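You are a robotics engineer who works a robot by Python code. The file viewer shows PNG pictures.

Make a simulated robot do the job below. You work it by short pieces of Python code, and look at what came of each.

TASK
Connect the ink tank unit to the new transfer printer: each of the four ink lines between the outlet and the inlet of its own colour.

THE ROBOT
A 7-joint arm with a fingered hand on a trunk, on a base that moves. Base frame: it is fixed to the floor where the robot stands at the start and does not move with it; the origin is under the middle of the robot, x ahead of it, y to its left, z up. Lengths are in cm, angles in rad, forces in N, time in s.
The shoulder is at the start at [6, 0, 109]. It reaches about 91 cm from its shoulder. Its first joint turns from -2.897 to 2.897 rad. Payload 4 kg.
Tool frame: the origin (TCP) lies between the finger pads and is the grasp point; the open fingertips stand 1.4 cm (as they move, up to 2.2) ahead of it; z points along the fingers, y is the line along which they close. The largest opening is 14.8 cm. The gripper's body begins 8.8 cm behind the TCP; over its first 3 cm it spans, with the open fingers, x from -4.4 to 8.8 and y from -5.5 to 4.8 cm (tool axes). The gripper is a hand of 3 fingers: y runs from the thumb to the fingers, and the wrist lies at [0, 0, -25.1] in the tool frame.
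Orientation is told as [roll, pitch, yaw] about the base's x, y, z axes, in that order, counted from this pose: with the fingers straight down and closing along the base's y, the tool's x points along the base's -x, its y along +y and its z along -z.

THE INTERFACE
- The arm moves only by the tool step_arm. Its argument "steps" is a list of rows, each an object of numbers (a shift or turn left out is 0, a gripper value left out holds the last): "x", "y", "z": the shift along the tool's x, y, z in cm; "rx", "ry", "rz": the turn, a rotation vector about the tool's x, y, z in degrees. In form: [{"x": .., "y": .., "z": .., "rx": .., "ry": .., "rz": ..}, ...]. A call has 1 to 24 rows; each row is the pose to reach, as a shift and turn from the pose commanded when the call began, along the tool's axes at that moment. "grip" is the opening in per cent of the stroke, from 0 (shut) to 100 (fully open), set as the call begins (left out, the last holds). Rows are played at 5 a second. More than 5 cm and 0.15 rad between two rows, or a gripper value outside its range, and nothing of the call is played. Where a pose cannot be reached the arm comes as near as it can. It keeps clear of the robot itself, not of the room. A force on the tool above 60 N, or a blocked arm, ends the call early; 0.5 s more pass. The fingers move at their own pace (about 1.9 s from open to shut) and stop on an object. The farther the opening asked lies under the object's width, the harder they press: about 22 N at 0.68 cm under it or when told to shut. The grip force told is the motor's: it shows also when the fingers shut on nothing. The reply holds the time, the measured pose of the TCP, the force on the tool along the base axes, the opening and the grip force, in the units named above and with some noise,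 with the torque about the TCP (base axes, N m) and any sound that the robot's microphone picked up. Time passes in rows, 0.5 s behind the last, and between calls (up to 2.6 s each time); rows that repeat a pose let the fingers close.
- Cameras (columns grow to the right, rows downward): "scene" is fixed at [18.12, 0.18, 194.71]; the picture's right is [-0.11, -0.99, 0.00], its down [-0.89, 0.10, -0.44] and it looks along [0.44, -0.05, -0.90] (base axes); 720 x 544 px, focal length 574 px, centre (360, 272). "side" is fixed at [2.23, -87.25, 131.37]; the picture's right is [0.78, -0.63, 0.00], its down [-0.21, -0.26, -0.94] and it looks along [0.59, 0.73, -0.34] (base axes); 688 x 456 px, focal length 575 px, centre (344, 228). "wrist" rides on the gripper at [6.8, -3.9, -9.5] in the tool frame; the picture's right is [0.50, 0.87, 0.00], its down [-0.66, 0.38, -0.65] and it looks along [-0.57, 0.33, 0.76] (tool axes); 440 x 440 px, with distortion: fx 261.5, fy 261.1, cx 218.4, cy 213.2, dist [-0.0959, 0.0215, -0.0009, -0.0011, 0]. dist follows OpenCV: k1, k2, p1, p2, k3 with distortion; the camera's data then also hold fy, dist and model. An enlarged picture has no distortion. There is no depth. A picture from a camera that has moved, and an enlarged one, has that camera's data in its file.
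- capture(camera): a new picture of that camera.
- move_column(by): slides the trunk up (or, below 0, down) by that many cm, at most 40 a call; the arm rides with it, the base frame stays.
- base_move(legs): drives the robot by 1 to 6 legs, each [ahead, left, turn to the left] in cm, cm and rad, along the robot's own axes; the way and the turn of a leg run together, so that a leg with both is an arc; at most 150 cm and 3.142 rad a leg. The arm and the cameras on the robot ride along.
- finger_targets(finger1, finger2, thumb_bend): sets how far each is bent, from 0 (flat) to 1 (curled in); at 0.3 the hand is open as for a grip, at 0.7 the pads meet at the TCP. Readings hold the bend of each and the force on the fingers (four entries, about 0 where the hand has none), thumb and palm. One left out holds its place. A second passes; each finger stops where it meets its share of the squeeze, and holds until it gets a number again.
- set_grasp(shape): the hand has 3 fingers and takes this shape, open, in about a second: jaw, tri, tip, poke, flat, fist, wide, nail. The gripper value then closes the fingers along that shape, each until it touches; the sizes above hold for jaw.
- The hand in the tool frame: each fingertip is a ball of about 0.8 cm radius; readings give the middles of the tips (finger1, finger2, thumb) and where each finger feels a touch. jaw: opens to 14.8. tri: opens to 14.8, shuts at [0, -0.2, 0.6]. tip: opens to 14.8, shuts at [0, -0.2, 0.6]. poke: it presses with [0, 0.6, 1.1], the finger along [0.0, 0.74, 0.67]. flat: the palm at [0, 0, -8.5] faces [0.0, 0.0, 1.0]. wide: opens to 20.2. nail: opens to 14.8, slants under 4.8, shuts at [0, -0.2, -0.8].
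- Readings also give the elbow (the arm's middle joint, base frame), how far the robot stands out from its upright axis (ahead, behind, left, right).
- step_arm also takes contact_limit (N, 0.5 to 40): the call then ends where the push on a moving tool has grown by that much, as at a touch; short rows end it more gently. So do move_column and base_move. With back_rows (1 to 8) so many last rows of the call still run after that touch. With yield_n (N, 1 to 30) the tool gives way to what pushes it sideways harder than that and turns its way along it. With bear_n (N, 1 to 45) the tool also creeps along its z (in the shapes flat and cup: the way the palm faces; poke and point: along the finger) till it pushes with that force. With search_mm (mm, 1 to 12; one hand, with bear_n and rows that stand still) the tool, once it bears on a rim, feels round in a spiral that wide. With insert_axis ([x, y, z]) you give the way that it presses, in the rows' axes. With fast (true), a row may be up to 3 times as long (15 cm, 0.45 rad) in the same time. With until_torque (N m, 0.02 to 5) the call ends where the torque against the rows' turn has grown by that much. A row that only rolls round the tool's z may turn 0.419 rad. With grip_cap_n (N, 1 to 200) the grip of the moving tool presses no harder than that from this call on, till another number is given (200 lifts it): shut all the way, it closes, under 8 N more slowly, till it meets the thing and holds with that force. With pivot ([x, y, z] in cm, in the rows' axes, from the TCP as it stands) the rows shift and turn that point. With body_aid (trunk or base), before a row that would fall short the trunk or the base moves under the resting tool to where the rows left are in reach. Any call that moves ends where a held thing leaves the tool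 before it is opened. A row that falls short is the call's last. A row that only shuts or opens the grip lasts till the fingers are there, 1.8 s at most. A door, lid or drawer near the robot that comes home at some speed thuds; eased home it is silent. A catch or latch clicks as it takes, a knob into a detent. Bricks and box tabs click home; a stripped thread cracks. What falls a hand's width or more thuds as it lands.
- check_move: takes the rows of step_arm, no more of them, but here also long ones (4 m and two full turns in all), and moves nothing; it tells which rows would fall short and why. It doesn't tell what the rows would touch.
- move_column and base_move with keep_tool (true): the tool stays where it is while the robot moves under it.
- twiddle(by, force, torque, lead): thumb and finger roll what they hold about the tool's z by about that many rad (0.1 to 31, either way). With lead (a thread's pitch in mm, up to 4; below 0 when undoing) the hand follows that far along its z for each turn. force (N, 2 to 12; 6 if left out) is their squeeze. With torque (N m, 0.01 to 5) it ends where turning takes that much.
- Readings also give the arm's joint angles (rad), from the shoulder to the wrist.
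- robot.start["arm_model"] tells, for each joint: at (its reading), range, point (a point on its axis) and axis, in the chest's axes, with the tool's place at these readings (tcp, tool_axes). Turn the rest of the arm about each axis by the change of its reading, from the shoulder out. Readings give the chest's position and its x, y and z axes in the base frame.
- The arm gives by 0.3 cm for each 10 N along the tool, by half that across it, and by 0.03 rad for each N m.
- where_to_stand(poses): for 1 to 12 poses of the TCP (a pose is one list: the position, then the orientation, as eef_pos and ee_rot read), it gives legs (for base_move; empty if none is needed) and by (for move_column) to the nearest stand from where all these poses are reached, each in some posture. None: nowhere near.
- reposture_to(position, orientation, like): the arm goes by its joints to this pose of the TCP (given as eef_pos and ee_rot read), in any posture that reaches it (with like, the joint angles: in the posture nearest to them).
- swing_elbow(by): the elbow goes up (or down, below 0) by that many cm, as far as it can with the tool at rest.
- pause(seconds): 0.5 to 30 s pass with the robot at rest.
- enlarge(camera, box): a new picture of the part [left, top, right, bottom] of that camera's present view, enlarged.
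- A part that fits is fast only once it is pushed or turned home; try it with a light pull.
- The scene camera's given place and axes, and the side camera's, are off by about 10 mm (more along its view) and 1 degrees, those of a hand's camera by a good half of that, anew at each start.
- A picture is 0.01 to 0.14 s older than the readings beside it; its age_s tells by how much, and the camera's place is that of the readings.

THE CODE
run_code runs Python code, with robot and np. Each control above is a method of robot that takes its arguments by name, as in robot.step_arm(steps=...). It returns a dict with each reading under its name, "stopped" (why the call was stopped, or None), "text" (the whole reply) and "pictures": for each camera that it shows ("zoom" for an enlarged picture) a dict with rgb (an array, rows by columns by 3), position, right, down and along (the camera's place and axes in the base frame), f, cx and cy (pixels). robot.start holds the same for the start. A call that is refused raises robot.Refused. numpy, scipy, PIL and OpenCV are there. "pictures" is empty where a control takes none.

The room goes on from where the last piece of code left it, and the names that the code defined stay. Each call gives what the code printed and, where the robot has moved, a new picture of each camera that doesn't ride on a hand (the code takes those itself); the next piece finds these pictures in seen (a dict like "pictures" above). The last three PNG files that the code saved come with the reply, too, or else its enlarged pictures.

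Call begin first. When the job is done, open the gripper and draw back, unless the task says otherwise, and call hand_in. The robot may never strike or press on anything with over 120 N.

Request:
begin()

```text
The code runs in /workdir/runs/start0.
time_s: 0.0
eef_pos: [27.05, -28.86, 121.02]
ee_rot: [0.0, 0.0, 0.0]
ft_force: [-0.9, 0.5, -0.1]
torque: [-0.02, 0.03, -0.01]
opening: 14.78
gripper_force: 0.0
shape: jaw
bend: [0.3, 0.3, 0.3]
finger forces: [0.0, 0.0, 0.0, 0.0, 0.0, 0.0]
fingertips: [[7.08, 4.08, 0.62], [-7.08, 4.04, 0.59], [-0.01, -8.2, 0.64]]
joint angles: [-0.67, -0.164, -1.44, 1.585, -0.162, 1.578, -2.34]
elbow: [4.13, -5.68, 142.24]
trunk travel left (down, up): [-52.5, 6.5]
robot x, y, heading: [-0.06, -0.12, 0.004]
stands out: [35.4, 28.5, 32.1, 37.9]
chest position: [-0.03, 0.13, 109.0]
chest axes: [[1.0, 0.0, 0.0], [0.0, 1.0, 0.0], [0.0, 0.0, 1.0]]
at 0 s; pictures: scene, side
```

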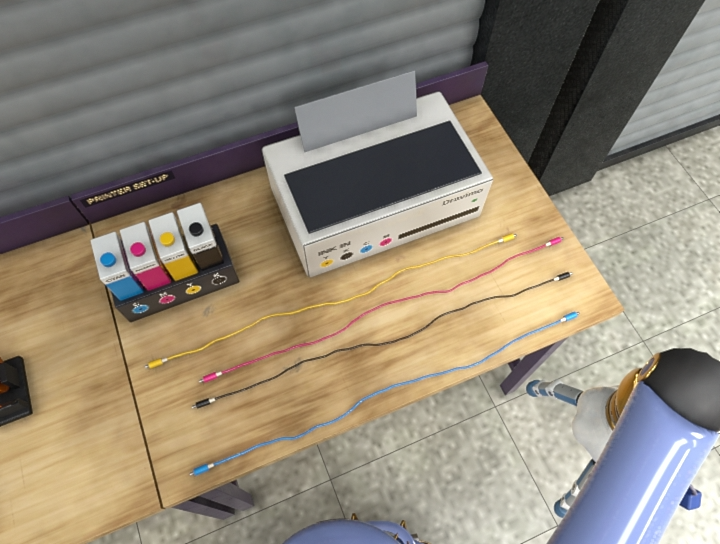

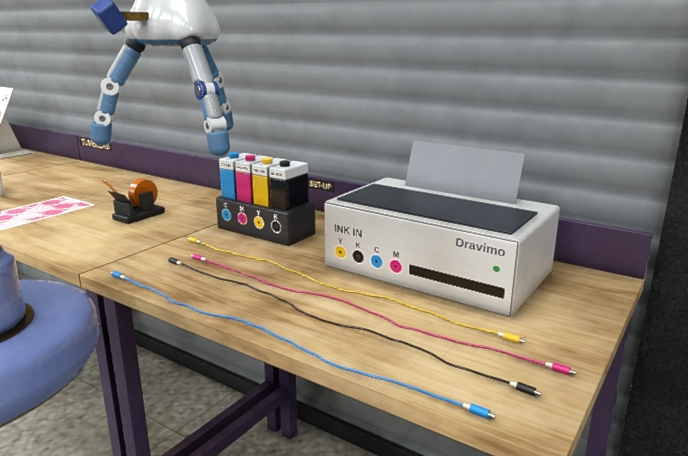

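```python
import numpy as np, json
from PIL import Image
print(robot.start.keys())
print(robot.start['arm_model'])
for k,v in robot.start['pictures'].items():
    print(k,{a:b for a,b in v.items() if a!='rgb'})
def save(p,name):
    Image.fromarray(p['rgb']).save(name)
r=robot.enlarge(camera='side',box=[200,140,330,250]); save(r['pictures']['zoom'],'a.png'); print({a:b for a,b in r['pictures']['zoom'].items() if a!='rgb'}, r['pictures']['zoom']['rgb'].shape)
r=robot.enlarge(camera='side',box=[315,200,435,300]); save(r['pictures']['zoom'],'b.png')
r=robot.enlarge(camera='side',box=[450,320,590,430]); save(r['pictures']['zoom'],'c.png')
```

```text
dict_keys(['stopped', 'text', 'time_s', 'eef_pos', 'ee_rot', 'ft_force', 'torque', 'opening', 'gripper_force', 'shape', 'bend', 'finger forces', 'fingertips', 'joint angles', 'elbow', 'trunk travel left (down, up)', 'robot x, y, heading', 'stands out', 'chest position', 'chest axes', 'pictures', 'arm_model'])
{'at': [-0.66968, -0.16354, -1.4399, 1.58458, -0.16214, 1.57848, -2.34049], 'range': [[-2.86234, 2.86234], [-1.46608, 2.05949], [-2.56563, 2.56563], [0.03491, 2.56563], [-2.86234, 2.86234], [-2.00713, 2.00713], [-3.00197, 3.00197]], 'point': [[6.0, 0.0, -16.17], [6.0, 0.0, 0.02], [4.71, -1.02, 9.98], [4.32, -5.95, 33.31], [11.32, -13.55, 36.99], [27.11, -28.86, 37.16], [27.11, -28.86, 30.16]], 'axis': [[0.0, 0.0, -1.0], [-0.6207, 0.7841, 0.0], [-0.1276, -0.101, 0.9867], [0.686, 0.7095, 0.1614], [0.718, -0.696, 0.0077], [0.696, 0.718, -0.0001], [0.0, -0.0001, -1.0]], 'slides': [False, False, False, False, False, False, False], 'tcp': [27.11, -28.86, 12.09], 'tool_axes': [[-1.0, 0.0001, 0.0], [0.0001, 1.0, -0.0001], [0.0, -0.0001, -1.0]]}
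scene {'position': array([1.8120e+01, 1.8000e-01, 1.9471e+02]), 'right': array([-0.1132, -0.9936,  0.    ]), 'down': array([-0.892 ,  0.1016, -0.4405]), 'along': array([ 0.4376, -0.0499, -0.8978]), 'f': 573.7, 'cx': 360.0, 'cy': 272.0, 'age_s': 0.097}
wrist {'position': array([ 20.35, -32.78, 130.54]), 'right': array([-5.002e-01,  8.659e-01,  7.000e-04]), 'down': array([0.6549, 0.3778, 0.6545]), 'along': array([ 0.5664,  0.3279, -0.7561]), 'f': 261.5, 'cx': 218.4, 'cy': 213.2, 'fy': 261.1, 'dist': array([-0.0959,  0.0215, -0.0009, -0.0011,  0.    ]), 'model': 'radial', 'age_s': 0.026}
side {'position': array([  2.23, -87.25, 131.37]), 'right': array([ 0.7796, -0.6263,  0.    ]), 'down': array([-0.2114, -0.2632, -0.9413]), 'along': array([ 0.5896,  0.7338, -0.3376]), 'f': 574.7, 'cx': 344.0, 'cy': 228.0, 'age_s': 0.096}
{'position': array([  2.23, -87.25, 131.37]), 'right': array([ 0.7796, -0.6263,  0.    ]), 'down': array([-0.2114, -0.2632, -0.9413]), 'along': array([ 0.5896,  0.7338, -0.3376]), 'f': 2382.6, 'cx': 671.5, 'cy': 364.8, 'age_s': 0.096} (456, 688, 3)
at 0 s; pictures: a.png, b.png, c.png
```

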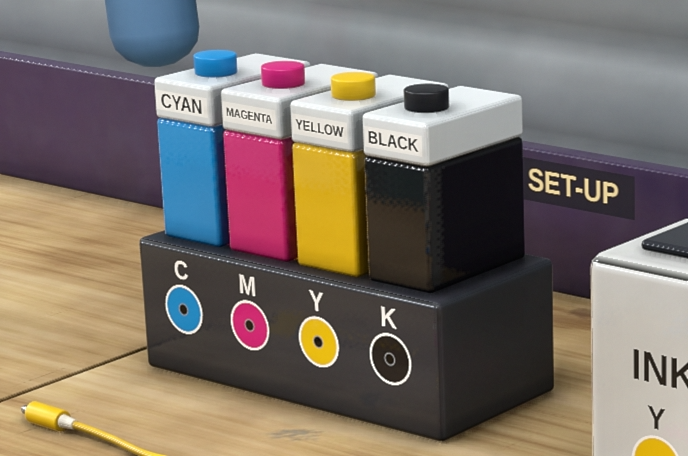

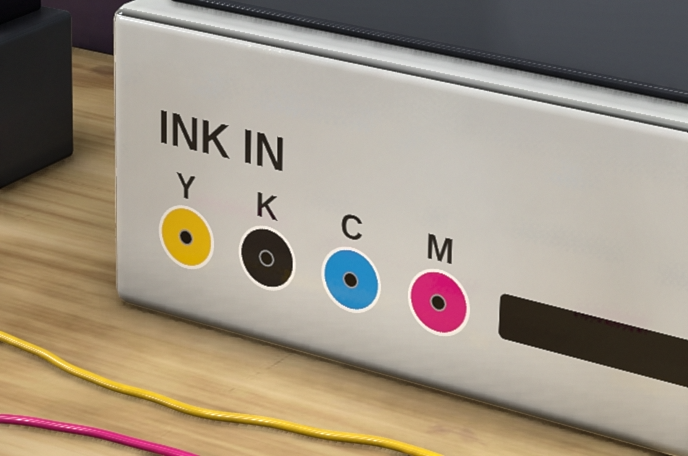

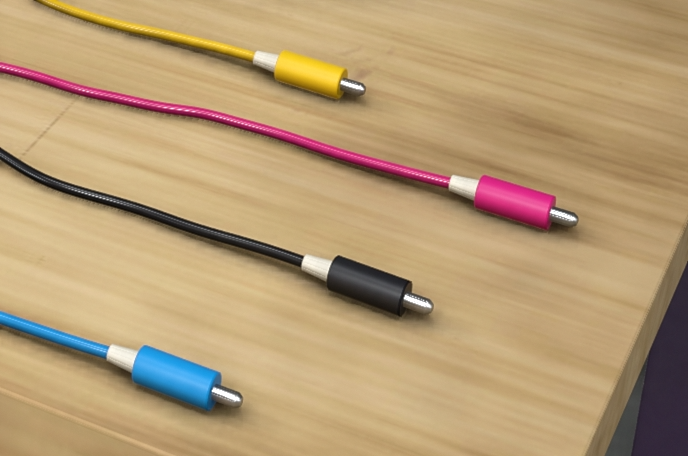

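```python
Z={}
def zoom(cam,box,name):
    r=robot.enlarge(camera=cam,box=box); p=r['pictures']['zoom']; save(p,name+'.png'); Z[name]=p; return p
zoom('scene',[100,260,260,380],'s1'); zoom('scene',[295,205,425,300],'s2'); 
p=robot.capture(camera='wrist')['pictures']['wrist']; save(p,'w.png')
```

```text
at 0 s; pictures: s1.png, s2.png, w.png
```

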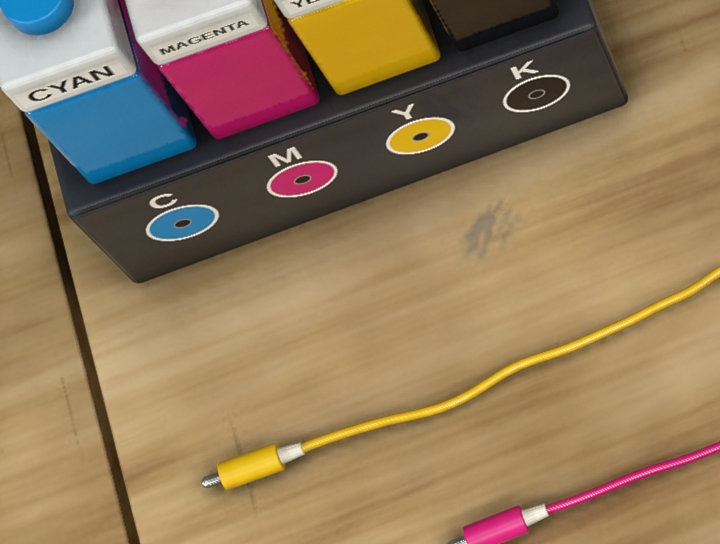

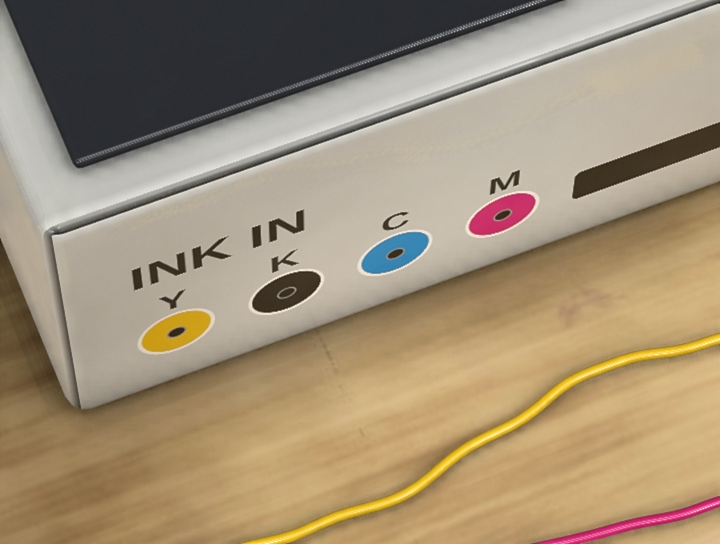

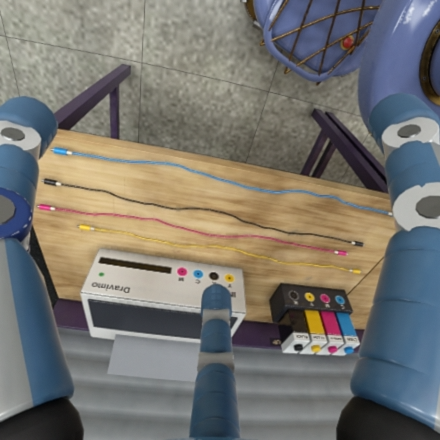

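```python
import cv2
from scipy.spatial.transform import Rotation as Rot
np.set_printoptions(precision=2,suppress=True,linewidth=150)
def ray(p,u,v):
    if p.get('dist') is not None:
        K=np.array([[p['f'],0,p['cx']],[0,p['fy'],p['cy']],[0,0,1]])
        x,y=cv2.undistortPoints(np.array([[[u,v]]],float),K,np.array(p['dist']))[0,0]
    else:
        x=(u-p['cx'])/p['f']; y=(v-p['cy'])/p['f']
    d=np.array(p['along'])+x*np.array(p['right'])+y*np.array(p['down'])
    return np.array(p['position'],float), d/np.linalg.norm(d)
def tri(rays):
    A=np.zeros((3,3));b=np.zeros(3)
    for o,d in rays:
        M=np.eye(3)-np.outer(d,d);A+=M;b+=M@o
    X=np.linalg.solve(A,b)
    return X,[round(float(np.linalg.norm(np.cross(X-o,d))),2) for o,d in rays]
def onz(p,u,v,z):
    o,d=ray(p,u,v); return o+d*(z-o[2])/d[2]
def proj(p,X):
    q=np.array(X)-p['position']; x=q@p['right']/(q@p['along']); y=q@p['down']/(q@p['along'])
    if p.get('dist') is not None:
        k1,k2,p1,p2,k3=p['dist']; r2=x*x+y*y; s=1+k1*r2+k2*r2*r2
        x,y=x*s+2*p1*x*y+p2*(r2+2*x*x), y*s+p1*(r2+2*y*y)+2*p2*x*y
        return np.array([p['cx']+p['f']*x,p['cy']+p['fy']*y])
    return np.array([p['cx']+p['f']*x,p['cy']+p['f']*y])
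for n,b in (('a',[200,140,330,250]),('b',[315,200,435,300]),('c',[450,320,590,430])):
    Z[n]=robot.enlarge(camera='side',box=b)['pictures']['zoom']
S={}
for k,a,s in (('tC',(183,310),(182,223)),('tM',(250,325),(302,179)),('tY',(318,342),(420,136)),('tK',(390,359),(537,94)),('t_bl',(149,367),(138,282)),('t_br',(443,440),(627,101))):
    S[k],e=tri([ray(Z['a'],*a),ray(Z['s1'],*s)]); print(k,S[k],e)
for k,a,s in (('pY',(186,237),(177,332)),('pK',(266,258),(287,293)),('pC',(350,280),(395,253)),('pM',(438,302),(502,215)),('p_bl',(120,300),(79,407))):
    S[k],e=tri([ray(Z['b'],*a),ray(Z['s2'],*s)]); print(k,S[k],e)
P=robot.start['pictures']
for k,a,s in (('Y_R',(511,338),(508,238)),('M_R',(562,369),(553,242)),('K_R',(525,387),(563,276)),('C_R',(480,411),(570,316)),('Y_L',(192,240),(154,364)),('M_L',(197,257),(208,378)),('K_L',(174,261),(202,403)),('C_L',(117,275),(201,469)),('tabFL',(80,274),(162,506)),('tabBR',(643,278),(482,95))):
    S[k],e=tri([ray(P['side'],*a),ray(P['scene'],*s)]); print(k,S[k],e)
zoom('scene',[480,220,620,335],'s3');zoom('scene',[130,345,260,490],'s4');zoom('side',[95,225,235,300],'d')
```

```text
tC [67.15 40.29 85.12] [1.01, 1.01]
tM [68.74 34.87 85.23] [0.96, 0.96]
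tY [70.29 29.5  85.28] [0.97, 0.97]
tK [71.83 24.08 85.37] [0.94, 0.94]
t_bl [66.36 43.85 80.57] [1.08, 1.08]
t_br [73.1  20.68 81.07] [0.95, 0.95]
pY [73.28  1.24 85.64] [0.83, 0.83]
pK [74.47 -3.13 85.7 ] [0.82, 0.82]
pC [75.73 -7.46 85.72] [0.82, 0.82]
pM [ 76.95 -11.82  85.78] [0.78, 0.78]
p_bl [72.6   5.42 81.23] [0.89, 0.89]
Y_R [ 76.95 -39.62  82.21] [0.72, 0.72]
M_R [ 75.29 -49.74  81.92] [0.39, 0.39]
K_R [ 66.41 -49.38  82.48] [0.5, 0.5]
C_R [ 57.32 -48.56  82.17] [0.42, 0.42]
Y_L [56.43 38.24 81.31] [0.94, 0.94]
M_L [52.39 27.25 81.37] [0.78, 0.78]
K_L [47.45 28.42 81.3 ] [0.79, 0.79]
C_L [34.92 28.47 81.38] [0.79, 0.79]
tabFL [29.35 35.74 80.58] [0.73, 0.73]
tabBR [118.59 -42.15  82.3 ] [1.03, 1.03]
at 0 s; pictures: s3.png, s4.png, d.png
```

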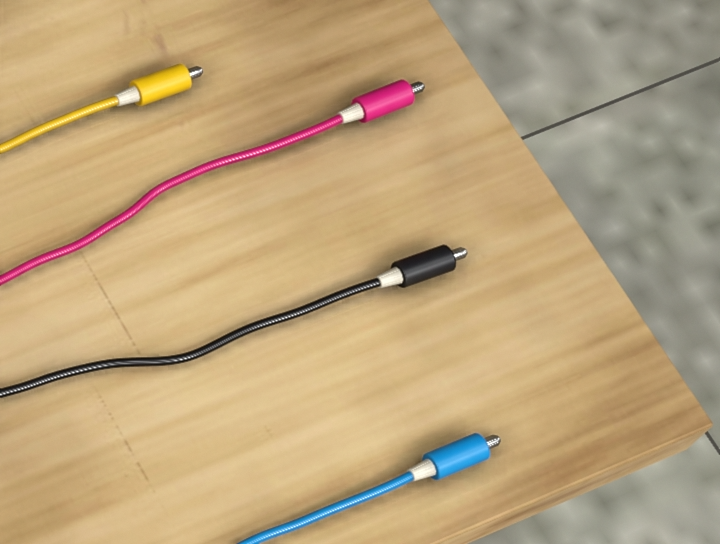

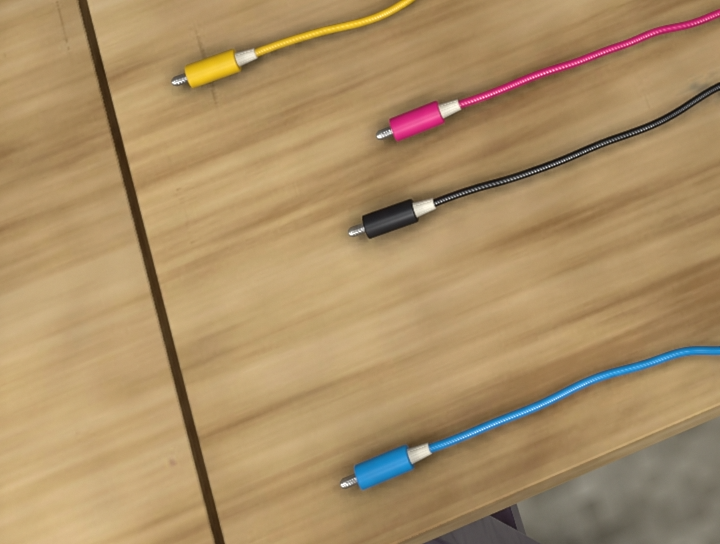

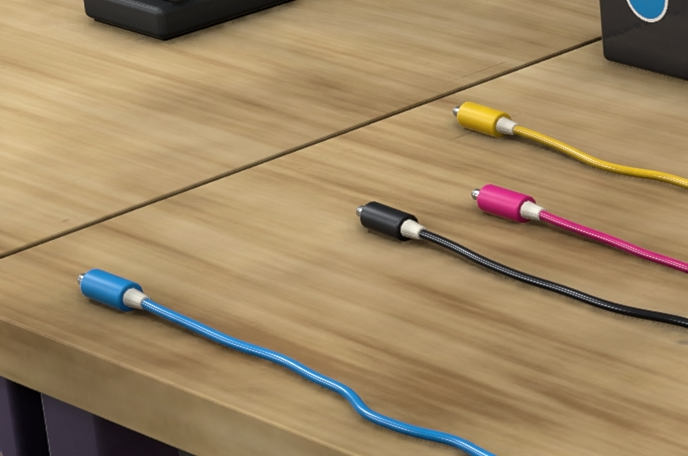

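```python
def show(r,keys=('opening','gripper_force','bend','fingertips','finger forces')):
    print({k:r.get(k) for k in keys}, r['stopped'])
for g in (40,25,15,10,5,0):
    r=robot.step_arm(steps=[{}]*3,grip=g); show(r)
    if g==10:
        zoom('side',[60,0,300,190],'h1'); save(robot.capture(camera='wrist')['pictures']['wrist'],'w1.png')
print(r['text'])
```

```text
{'opening': 5.85, 'gripper_force': 0.1, 'bend': [0.54, 0.54, 0.54], 'fingertips': [[3.2, 1.95, 0.55], [-3.16, 1.93, 0.61], [0.01, -3.74, 0.64]], 'finger forces': [0.0, 0.1, 0.1, 0.0, 0.0, 0.0]} None
{'opening': 3.84, 'gripper_force': 0.1, 'bend': [0.6, 0.6, 0.59], 'fingertips': [[2.25, 1.28, 0.63], [-2.33, 1.32, 0.56], [-0.05, -2.61, 0.44]], 'finger forces': [0.1, 0.0, 0.0, 0.0, 0.1, 0.0]} None
{'opening': 2.19, 'gripper_force': 0.0, 'bend': [0.64, 0.64, 0.64], 'fingertips': [[1.68, 0.99, 0.6], [-1.7, 1.04, 0.61], [-0.05, -1.87, 0.6]], 'finger forces': [0.0, 0.0, 0.1, 0.1, 0.0, 0.1]} None
{'opening': 1.63, 'gripper_force': 0.1, 'bend': [0.66, 0.66, 0.66], 'fingertips': [[1.32, 0.85, 0.55], [-1.29, 0.86, 0.55], [0.0, -1.46, 0.57]], 'finger forces': [0.1, 0.0, 0.0, 0.0, 0.0, 0.0]} None
{'opening': 0.72, 'gripper_force': 0.0, 'bend': [0.68, 0.68, 0.68], 'fingertips': [[1.02, 0.63, 0.6], [-1.04, 0.65, 0.56], [-0.05, -1.25, 0.59]], 'finger forces': [0.1, 0.0, 0.1, 0.0, 0.1, 0.0]} None
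{'opening': 0.0, 'gripper_force': 21.8, 'bend': [0.71, 0.71, 0.7], 'fingertips': [[0.51, 0.3, 0.65], [-0.54, 0.34, 0.61], [0.05, -0.61, 0.52]], 'finger forces': [0.0, 0.0, 0.0, 0.1, 0.1, 0.0]} None
time_s: 9.6
eef_pos: [27.05, -28.86, 121.02]
ee_rot: [0.0, 0.0, 0.0]
ft_force: [0.0, -0.8, 0.4]
mean force: [0.08, -0.16, 0.01]
torque: [0.02, -0.03, 0.01]
opening: 0.0
gripper_force: 21.8
shape: jaw
bend: [0.71, 0.71, 0.7]
finger forces: [0.0, 0.0, 0.0, 0.1, 0.1, 0.0]
fingertips: [[0.51, 0.3, 0.65], [-0.54, 0.34, 0.61], [0.05, -0.61, 0.52]]
joint angles: [-0.67, -0.164, -1.44, 1.585, -0.162, 1.578, -2.34]
elbow: [4.13, -5.68, 142.24]
joints allow a turn about the tool's z of: [5.411, -1.396]
trunk travel left (down, up): [-52.5, 6.5]
robot x, y, heading: [-0.06, -0.12, 0.004]
stands out: [32.4, 28.5, 32.1, 34.9]
chest position: [-0.03, 0.13, 109.0]
chest axes: [[1.0, 0.0, 0.0], [0.0, 1.0, 0.0], [0.0, 0.0, 1.0]]
at 10 s; pictures: scene, side, h1.png, w1.png
```

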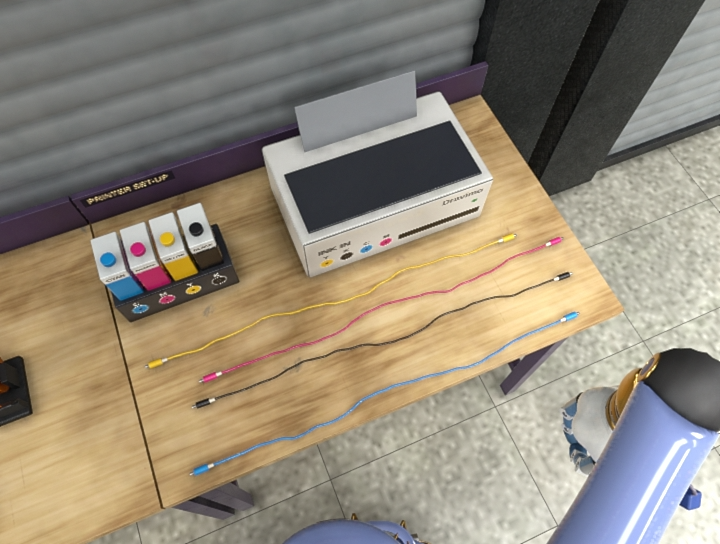

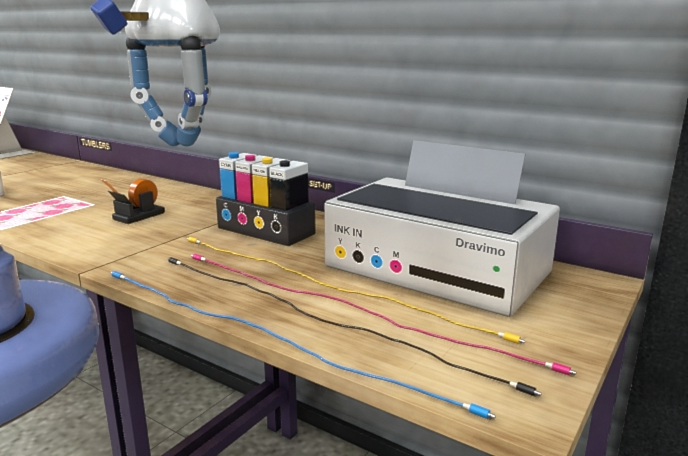

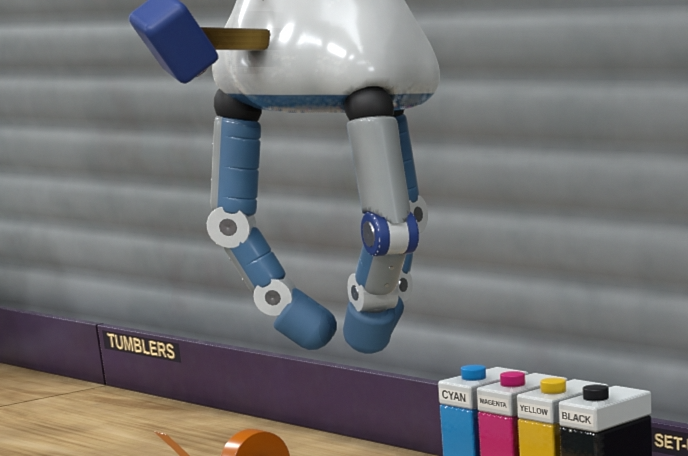

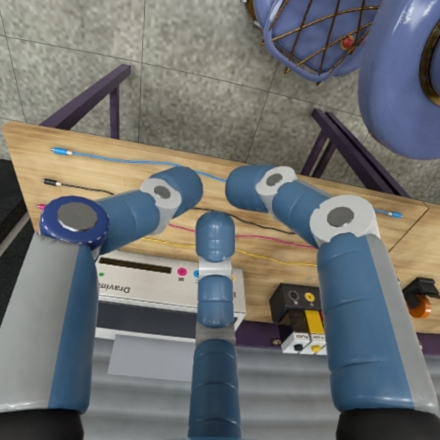

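```python
ims=[]
for sh in ('tip','nail'):
    r=robot.set_grasp(shape=sh); show(r)
    for g in (30,20,12,0):
        r=robot.step_arm(steps=[{}]*4,grip=g); show(r)
        if g in(20,12):
            ims.append(robot.enlarge(camera='side',box=[90,30,260,160])['pictures']['zoom']['rgb'])
Image.fromarray(np.vstack([np.hstack(ims[:2]),np.hstack(ims[2:])])).save('h2.png')
r=robot.set_grasp(shape='poke'); show(r); zoom('side',[60,0,300,190],'h3')
r=robot.set_grasp(shape='jaw'); show(r)
```

```text
{'opening': 13.89, 'gripper_force': 0.0, 'bend': [0.34, 0.34, 0.33], 'fingertips': [[6.41, 3.67, 0.96], [-6.38, 3.6, 0.86], [-0.01, -7.79, 0.68]], 'finger forces': [0.0, 0.1, 0.0, 0.1, 0.0, 0.0]} None
{'opening': 4.37, 'gripper_force': 0.0, 'bend': [0.58, 0.58, 0.58], 'fingertips': [[2.62, 1.54, 0.61], [-2.59, 1.44, 0.57], [-0.02, -2.97, 0.51]], 'finger forces': [0.1, 0.1, 0.0, 0.0, 0.0, 0.0]} None
{'opening': 3.01, 'gripper_force': 0.0, 'bend': [0.62, 0.62, 0.62], 'fingertips': [[2.02, 1.17, 0.54], [-2.08, 1.13, 0.58], [-0.01, -2.21, 0.59]], 'finger forces': [0.0, 0.0, 0.0, 0.0, 0.1, 0.0]} None
{'opening': 1.73, 'gripper_force': 0.1, 'bend': [0.65, 0.65, 0.65], 'fingertips': [[1.45, 0.76, 0.7], [-1.59, 0.72, 0.55], [0.01, -1.71, 0.59]], 'finger forces': [0.0, 0.0, 0.0, 0.0, 0.0, 0.1]} None
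{'opening': 0.0, 'gripper_force': 22.1, 'bend': [0.71, 0.71, 0.7], 'fingertips': [[0.53, 0.26, 0.62], [-0.46, 0.32, 0.65], [0.02, -0.58, 0.45]], 'finger forces': [0.0, 0.1, 0.0, 0.1, 0.0, 0.0]} None
{'opening': 13.85, 'gripper_force': 0.2, 'bend': [0.33, 0.33, 0.33], 'fingertips': [[6.62, 3.83, 0.81], [-6.58, 3.79, 0.79], [-0.03, -7.87, 0.68]], 'finger forces': [0.1, 0.1, 0.0, 0.0, 0.0, 0.0]} None
{'opening': 4.29, 'gripper_force': 0.2, 'bend': [0.62, 0.62, 0.51], 'fingertips': [[2.53, 1.5, -0.82], [-2.62, 1.48, -0.79], [-0.04, -2.92, -0.8]], 'finger forces': [0.0, 0.0, 0.0, 0.0, 0.0, 0.0]} None
{'opening': 2.87, 'gripper_force': 0.1, 'bend': [0.67, 0.67, 0.55], 'fingertips': [[1.94, 1.04, -0.83], [-1.87, 1.02, -0.85], [0.01, -2.28, -0.78]], 'finger forces': [0.0, 0.0, 0.0, 0.1, 0.0, 0.0]} None
{'opening': 1.72, 'gripper_force': 0.0, 'bend': [0.71, 0.71, 0.58], 'fingertips': [[1.43, 0.79, -0.78], [-1.32, 0.83, -0.75], [-0.06, -1.73, -0.85]], 'finger forces': [0.1, 0.1, 0.0, 0.1, 0.0, 0.0]} None
{'opening': 0.0, 'gripper_force': 22.0, 'bend': [0.75, 0.75, 0.82], 'fingertips': [[0.6, 0.38, -0.79], [-0.45, 0.41, -0.77], [-0.03, -0.48, -0.79]], 'finger forces': [0.0, 0.1, 0.0, 0.1, 0.1, 0.1]} None
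{'opening': 0.0, 'gripper_force': 0.1, 'bend': [0.78, 0.79, 0.93], 'fingertips': [[1.49, 0.96, -2.91], [-1.37, 0.77, -3.12], [0.01, 0.45, 0.48]], 'finger forces': [0.1, 0.0, 0.0, 0.0, 0.0, 0.1]} None
{'opening': 14.34, 'gripper_force': 0.1, 'bend': [0.32, 0.33, 0.31], 'fingertips': [[6.76, 3.91, 0.64], [-6.7, 3.86, 0.71], [0.02, -8.03, 0.63]], 'finger forces': [0.1, 0.0, 0.0, 0.0, 0.0, 0.0]} None
at 29 s; pictures: scene, side, h2.png, h3.png
```

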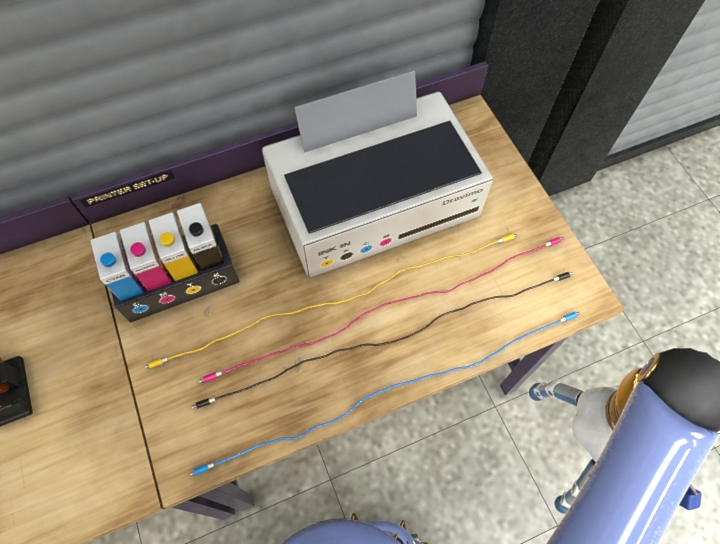

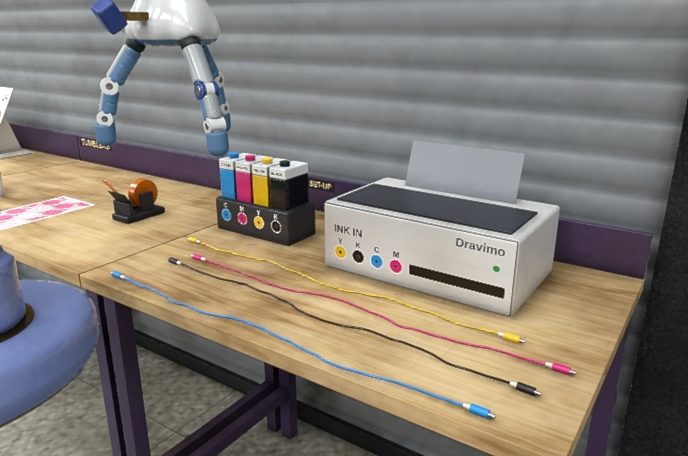

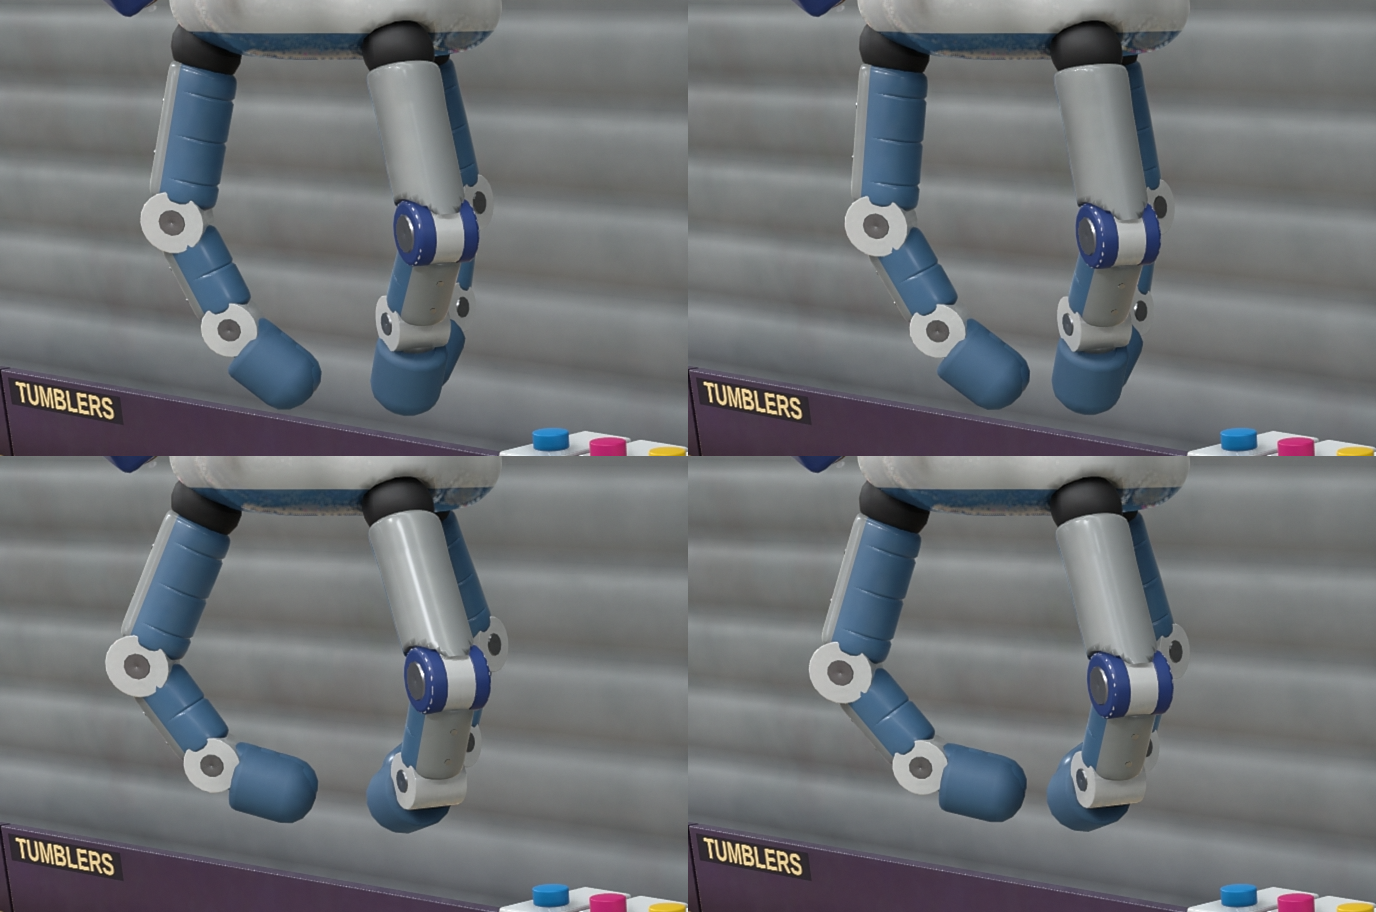

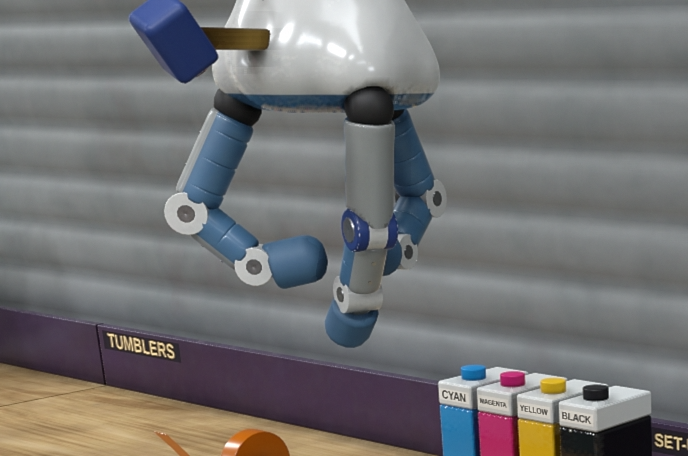

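```python
ims=[]
for t in ((0.6,0.6,0.0),(0.62,0.62,0.75),(0.62,0.62,0.85),(0.62,0.62,1.0)):
    r=robot.finger_targets(finger1=t[0],finger2=t[1],thumb_bend=t[2]); r=robot.pause(seconds=1); show(r)
    ims.append(robot.enlarge(camera='side',box=[70,20,280,170])['pictures']['zoom']['rgb'])
Image.fromarray(np.vstack([np.hstack(ims[:2]),np.hstack(ims[2:])])).save('h2.png')
save(robot.capture(camera='wrist')['pictures']['wrist'],'w1.png')
print(r['text'])
```

```text
{'opening': 11.37, 'gripper_force': 0.1, 'bend': [0.6, 0.6, 0.0], 'fingertips': [[2.27, 1.24, 0.66], [-2.34, 1.33, 0.61], [0.0, -11.27, -1.51]], 'finger forces': [0.0, 0.1, 0.0, 0.0, 0.0, 0.1]} None
{'opening': 0.77, 'gripper_force': 0.1, 'bend': [0.62, 0.62, 0.76], 'fingertips': [[1.95, 1.13, 0.54], [-2.06, 1.12, 0.54], [0.02, 0.15, 0.04]], 'finger forces': [0.0, 0.0, 0.1, 0.0, 0.0, 0.0]} None
{'opening': 1.81, 'gripper_force': 0.1, 'bend': [0.62, 0.62, 0.86], 'fingertips': [[1.95, 1.13, 0.54], [-2.06, 1.12, 0.54], [0.04, 1.62, -1.88]], 'finger forces': [0.0, 0.0, 0.0, 0.0, 0.0, 0.0]} None
{'opening': 3.65, 'gripper_force': 0.1, 'bend': [0.62, 0.62, 0.99], 'fingertips': [[1.95, 1.13, 0.54], [-2.06, 1.12, 0.54], [0.04, 2.76, -3.77]], 'finger forces': [0.0, 0.0, 0.1, 0.0, 0.0, 0.1]} None
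time_s: 38.1
eef_pos: [27.05, -28.86, 121.02]
ee_rot: [0.0, 0.0, 0.0]
ft_force: [-0.1, -0.5, 0.6]
mean force: [0.11, 0.03, -0.21]
torque: [0.03, 0.01, 0.02]
opening: 3.65
gripper_force: 0.1
shape: fingers
bend: [0.62, 0.62, 0.99]
finger forces: [0.0, 0.0, 0.1, 0.0, 0.0, 0.1]
fingertips: [[1.95, 1.13, 0.54], [-2.06, 1.12, 0.54], [0.04, 2.76, -3.77]]
joint angles: [-0.67, -0.164, -1.44, 1.585, -0.162, 1.578, -2.34]
elbow: [4.13, -5.68, 142.24]
trunk travel left (down, up): [-52.5, 6.5]
robot x, y, heading: [-0.06, -0.12, 0.004]
stands out: [33.1, 28.5, 32.1, 34.9]
chest position: [-0.03, 0.13, 109.0]
chest axes: [[1.0, 0.0, 0.0], [0.0, 1.0, 0.0], [0.0, 0.0, 1.0]]
at 38 s; pictures: scene, side, h2.png, w1.png
```

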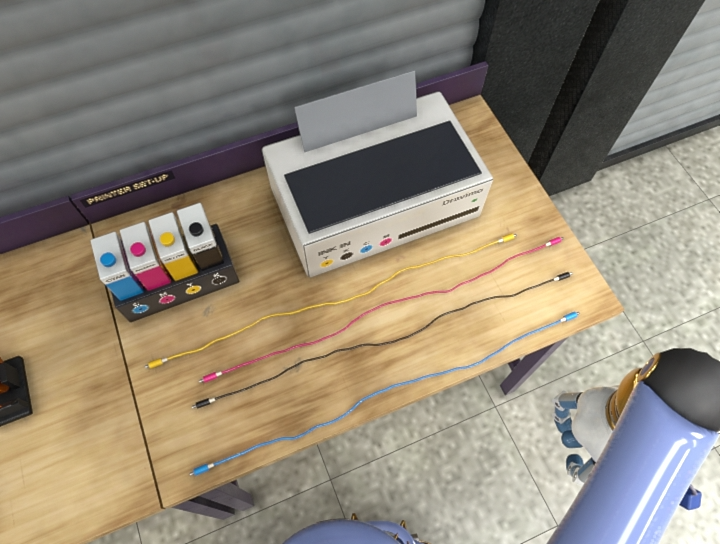

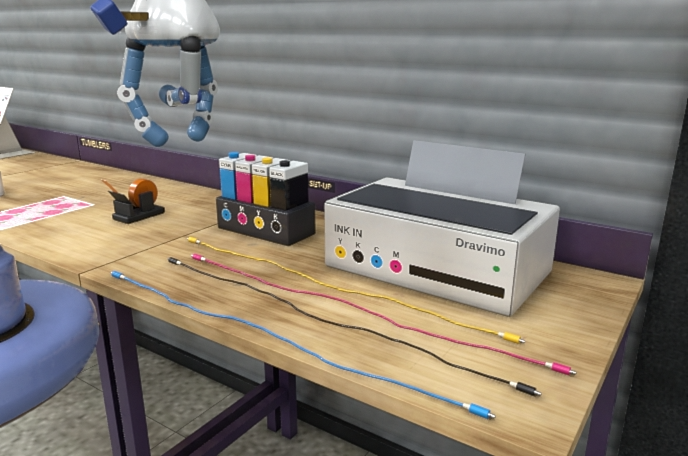

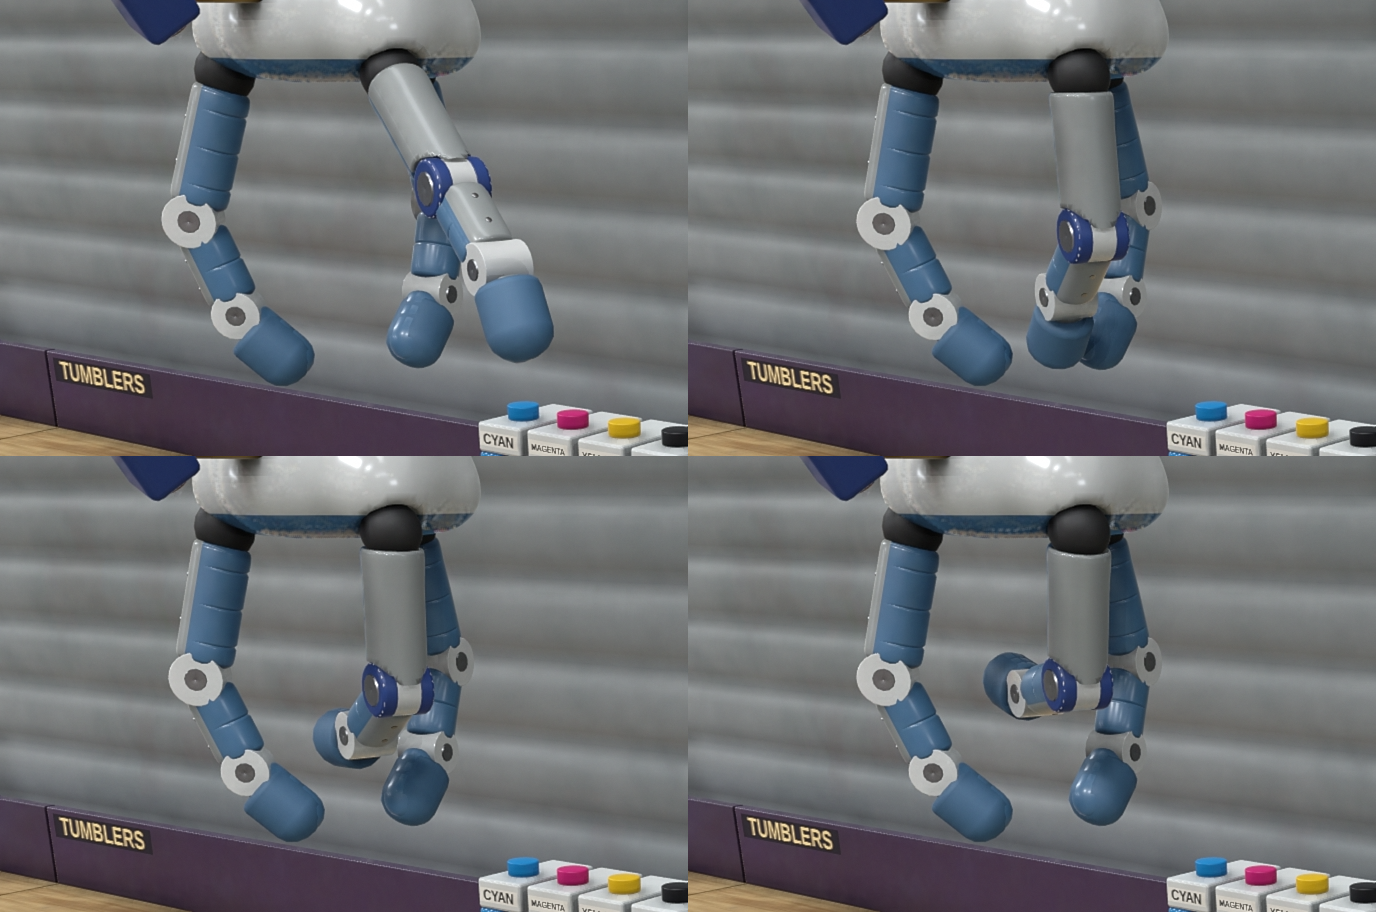

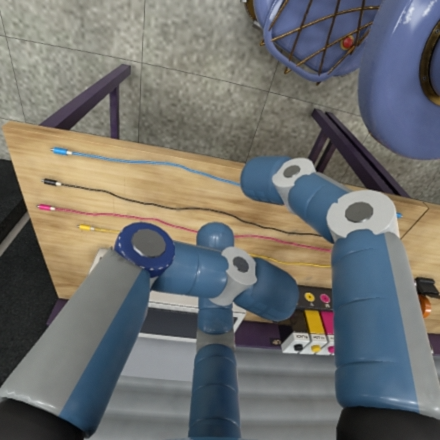

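```python
from scipy.spatial.transform import Slerp
R0=np.diag([-1.,1,-1]); EZ=np.array([0,0,1.])
LAST={}
def upd(r):
    if 'eef_pos' in r: LAST.clear(); LAST.update(r)
    return r
def Rof(r): return Rot.from_euler('xyz',r['ee_rot']).as_matrix()@R0
def pose(r=None):
    r=r or LAST
    return np.array(r['eef_pos'],float),Rof(r)
def eul(R): return Rot.from_matrix(R@R0).as_euler('xyz')
def Rplug(psi,th):
    psi,th=np.radians(psi),np.radians(th)
    d=np.array([np.cos(psi),np.sin(psi),0]); z=np.sin(th)*d-np.cos(th)*EZ; y=np.cos(th)*d+np.sin(th)*EZ
    return np.column_stack([np.cross(y,z),y,z])
def rows_to(p0,Ra,p1,Rb,dl=3.0,da=0.1,nmin=1):
    dp=Ra.T@(np.array(p1)-p0); rv=Rot.from_matrix(Ra.T@Rb).as_rotvec()
    n=int(max(nmin,np.ceil(np.linalg.norm(dp)/dl),np.ceil(np.linalg.norm(rv)/da)))
    return [dict(zip(('x','y','z','rx','ry','rz'),map(float,np.r_[dp*i/n,np.degrees(rv)*i/n]))) for i in range(1,n+1)]
def goto(p,R,dl=3.0,da=0.1,fix=0,**kw):
    for it in range(8):
        p0,Ra=pose(); rows=rows_to(p0,Ra,p,R,dl,da)
        more=len(rows)>23
        r=upd(robot.step_arm(steps=rows[:24] if more else rows+[rows[-1]],**kw))
        if r['stopped']: print('STOPPED',r['stopped']); return r
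        if not more: break
    for i in range(fix):
        p0,Ra=pose(); rows=rows_to(p0,Ra,p,R,dl,da)
        r=upd(robot.step_arm(steps=rows+[rows[-1]],**kw))
    p0,Ra=pose(); e=np.linalg.norm(p0-p); ea=np.degrees(Rot.from_matrix(Ra.T@R).magnitude())
    if e>0.3 or ea>1: print('pose error',round(e,2),round(ea,2))
    return r
def chk(p,R):
    p0,Ra=pose(); rows=rows_to(p0,Ra,p,R,10,0.3)
    return robot.check_move(steps=rows)['text']
PSI=15.8
N=np.array([np.cos(np.radians(PSI)),np.sin(np.radians(PSI)),0]); L=np.cross(EZ,N)
def uv(u,v,z): return u*N+v*L+z*EZ
def touv(p): return np.array([p@N,p@L,p[2]])
upd(robot.finger_targets(finger1=0.2,finger2=0.2,thumb_bend=0.2))
print(chk(uv(52,0,108),Rplug(PSI+60,10)))
r=goto(uv(52,0,108),Rplug(PSI+60,10)); print(r['text'])
p=robot.capture(camera='wrist')['pictures']['wrist']; save(p,'w.png'); print({a:b for a,b in p.items() if a!='rgb'})
```

```text
every row is in reach
fingertips at the last pose, as now bent (base frame): [[44.9, 19.3, 108.1], [57.1, 16.2, 108.1], [49.4, 11.2, 106.3]]
time_s: 43.4
eef_pos: [50.16, 14.09, 108.2]
ee_rot: [0.172, -0.003, -0.249]
ft_force: [-0.1, 0.0, -0.4]
torque: [-0.01, -0.04, 0.02]
opening: 14.71
gripper_force: 0.1
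shape: fingers
bend: [0.2, 0.21, 0.09]
finger forces: [0.0, 0.0, 0.0, 0.0, 0.0, 0.0]
fingertips: [[8.05, 4.74, -0.04], [-8.15, 4.61, 0.19], [-0.03, -9.35, 0.03]]
joint angles: [-0.749, 0.325, -0.656, 1.648, 0.384, 1.194, -1.332]
elbow: [17.45, 7.69, 140.2]
joints allow a turn about the tool's z of: [4.887, -1.745]
trunk travel left (down, up): [-52.5, 6.5]
robot x, y, heading: [-0.06, -0.12, 0.004]
stands out: [60.3, 28.5, 32.1, 26.1]
chest position: [-0.05, 0.13, 108.99]
chest axes: [[1.0, 0.0, 0.0002], [0.0, 1.0, 0.0], [-0.0002, 0.0, 1.0]]
{'position': array([ 42.15,  10.52, 116.74]), 'right': array([-0.27,  0.95,  0.15]), 'down': array([0.7 , 0.09, 0.71]), 'along': array([ 0.66,  0.3 , -0.69]), 'f': 261.5, 'cx': 218.4, 'cy': 213.2, 'fy': 261.1, 'dist': array([-0.1 ,  0.02, -0.  , -0.  ,  0.  ]), 'model': 'radial', 'age_s': 0.023}
at 43 s; pictures: scene, side, w.png
```

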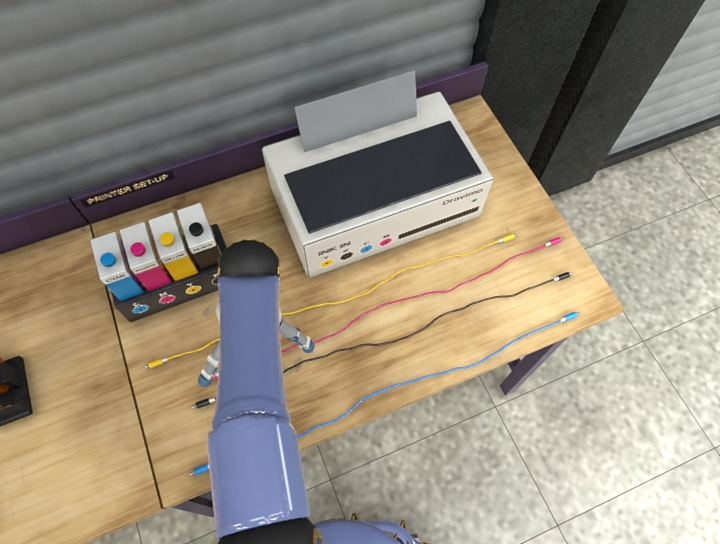

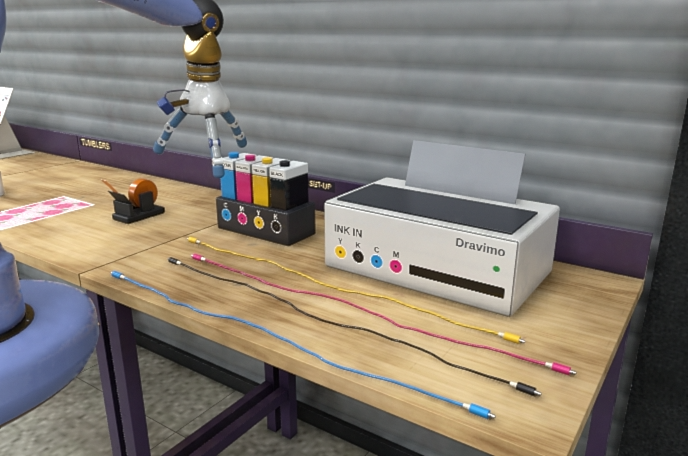

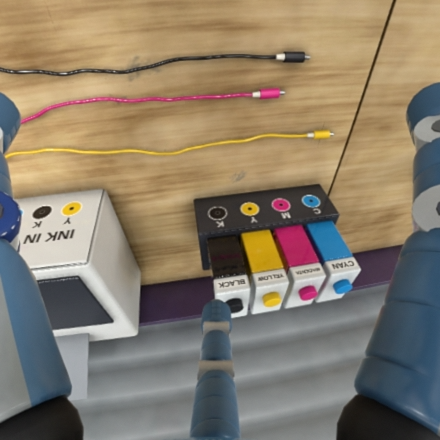

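```python
def zoom_at(cam,X,half,base=None,minpx=0):
    base=base or robot.capture(camera=cam)['pictures'][cam]
    H,W=base['rgb'].shape[:2]
    dep=(np.array(X)-base['position'])@base['along']
    if dep<1: return None
    c=proj(base,X); h=max(half*base['f']/dep,minpx)
    if not(8<c[0]<W-8 and 8<c[1]<H-8): return None
    hx=h*W/H
    box=[int(max(0,c[0]-hx)),int(max(0,c[1]-h)),int(min(W,c[0]+hx)),int(min(H,c[1]+h))]
    return robot.enlarge(camera=cam,box=box)['pictures']['zoom']
def cmask(rgb,col):
    hsv=cv2.cvtColor(cv2.GaussianBlur(rgb,(0,0),1),cv2.COLOR_RGB2HSV).astype(int); h,s,v=hsv[...,0],hsv[...,1],hsv[...,2]
    if col=='Y': return (h>=18)&(h<=32)&(s>165)&(v>90)
    if col=='M': return (h>=158)&(h<=175)&(s>120)&(v>70)
    if col=='C': return (h>=95)&(h<=106)&(s>140)&(v>90)
    if col=='K': return (v<85)
def find_socket(p,col,X):
    rgb=p['rgb']; m=cmask(rgb,col).astype(np.uint8); c0=proj(p,X); sc=p['f']/((X-p['position'])@p['along'])
    cs,hi=cv2.findContours(m,cv2.RETR_CCOMP,cv2.CHAIN_APPROX_NONE); best=None
    for i,c in enumerate(cs):
        if hi[0][i][3]>=0 or len(c)<30: continue
        (cx,cy),(a,b),an=e=cv2.fitEllipse(c); A=cv2.contourArea(c)
        if not(2.3<max(a,b)/sc<4.0) or abs(A/(np.pi*a*b/4)-1)>0.03: continue
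        q=(c[:,0,:]-[cx,cy])@np.array([[np.cos(np.radians(an)),-np.sin(np.radians(an))],[np.sin(np.radians(an)),np.cos(np.radians(an))]])
        if np.std(np.hypot(q[:,0]/a*2,q[:,1]/b*2))>0.02: continue
        d=np.hypot(cx-c0[0],cy-c0[1])
        if best is None or d<best[0]: best=(d,e)
    if best is None: return None
    (cx,cy),(a,b),an=best[1]
    # perspective correction of ellipse centre
    pts=np.array([proj(p,X+max(a,b)/sc/2*(np.cos(t)*L+np.sin(t)*EZ)) for t in np.linspace(0,2*np.pi,60,endpoint=False)],np.float32)
    off=np.array(cv2.fitEllipse(pts)[0])-c0
    return np.array([cx,cy])-off+0.5
def tile(ims,n=4,sz=330):
    ims=[cv2.resize(i,(sz,int(sz*i.shape[0]/i.shape[1])),interpolation=cv2.INTER_AREA) for i in ims]
    h=max(i.shape[0] for i in ims); ims=[np.pad(i,((0,h-i.shape[0]),(0,0),(0,0))) for i in ims]
    while len(ims)%n: ims.append(np.zeros_like(ims[0]))
    return np.vstack([np.hstack(ims[i:i+n]) for i in range(0,len(ims),n)])
SK=['tC','tM','tY','tK','pY','pK','pC','pM']
OBS=[]
def survey(cam='wrist',keys=SK):
    r=robot.capture(camera=cam); base=r['pictures'][cam]; ims=[]; got=[]
    for k in keys:
        p=zoom_at(cam,S[k],3.5,base,minpx=36 if cam=='wrist' else 38)
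        if p is None: continue
        c=find_socket(p,k[1],S[k]); im=p['rgb'].copy()
        if c is not None:
            OBS.append((cam,k,{a:b for a,b in p.items() if a!='rgb'},c,pose())); got.append(k)
            cv2.drawMarker(im,tuple(int(round(x-0.5)) for x in c),(0,255,0),cv2.MARKER_CROSS,14,1)
        ims.append(im)
    print(cam,got); return ims
ims=survey()+survey('side')
Image.fromarray(tile(ims)).save('t.png')
```

```text
wrist ['tC', 'tM', 'tY', 'tK', 'pY', 'pK']
side ['tC', 'tM', 'tY', 'tK', 'pY', 'pK', 'pC', 'pM']
at 43 s; pictures: t.png
```

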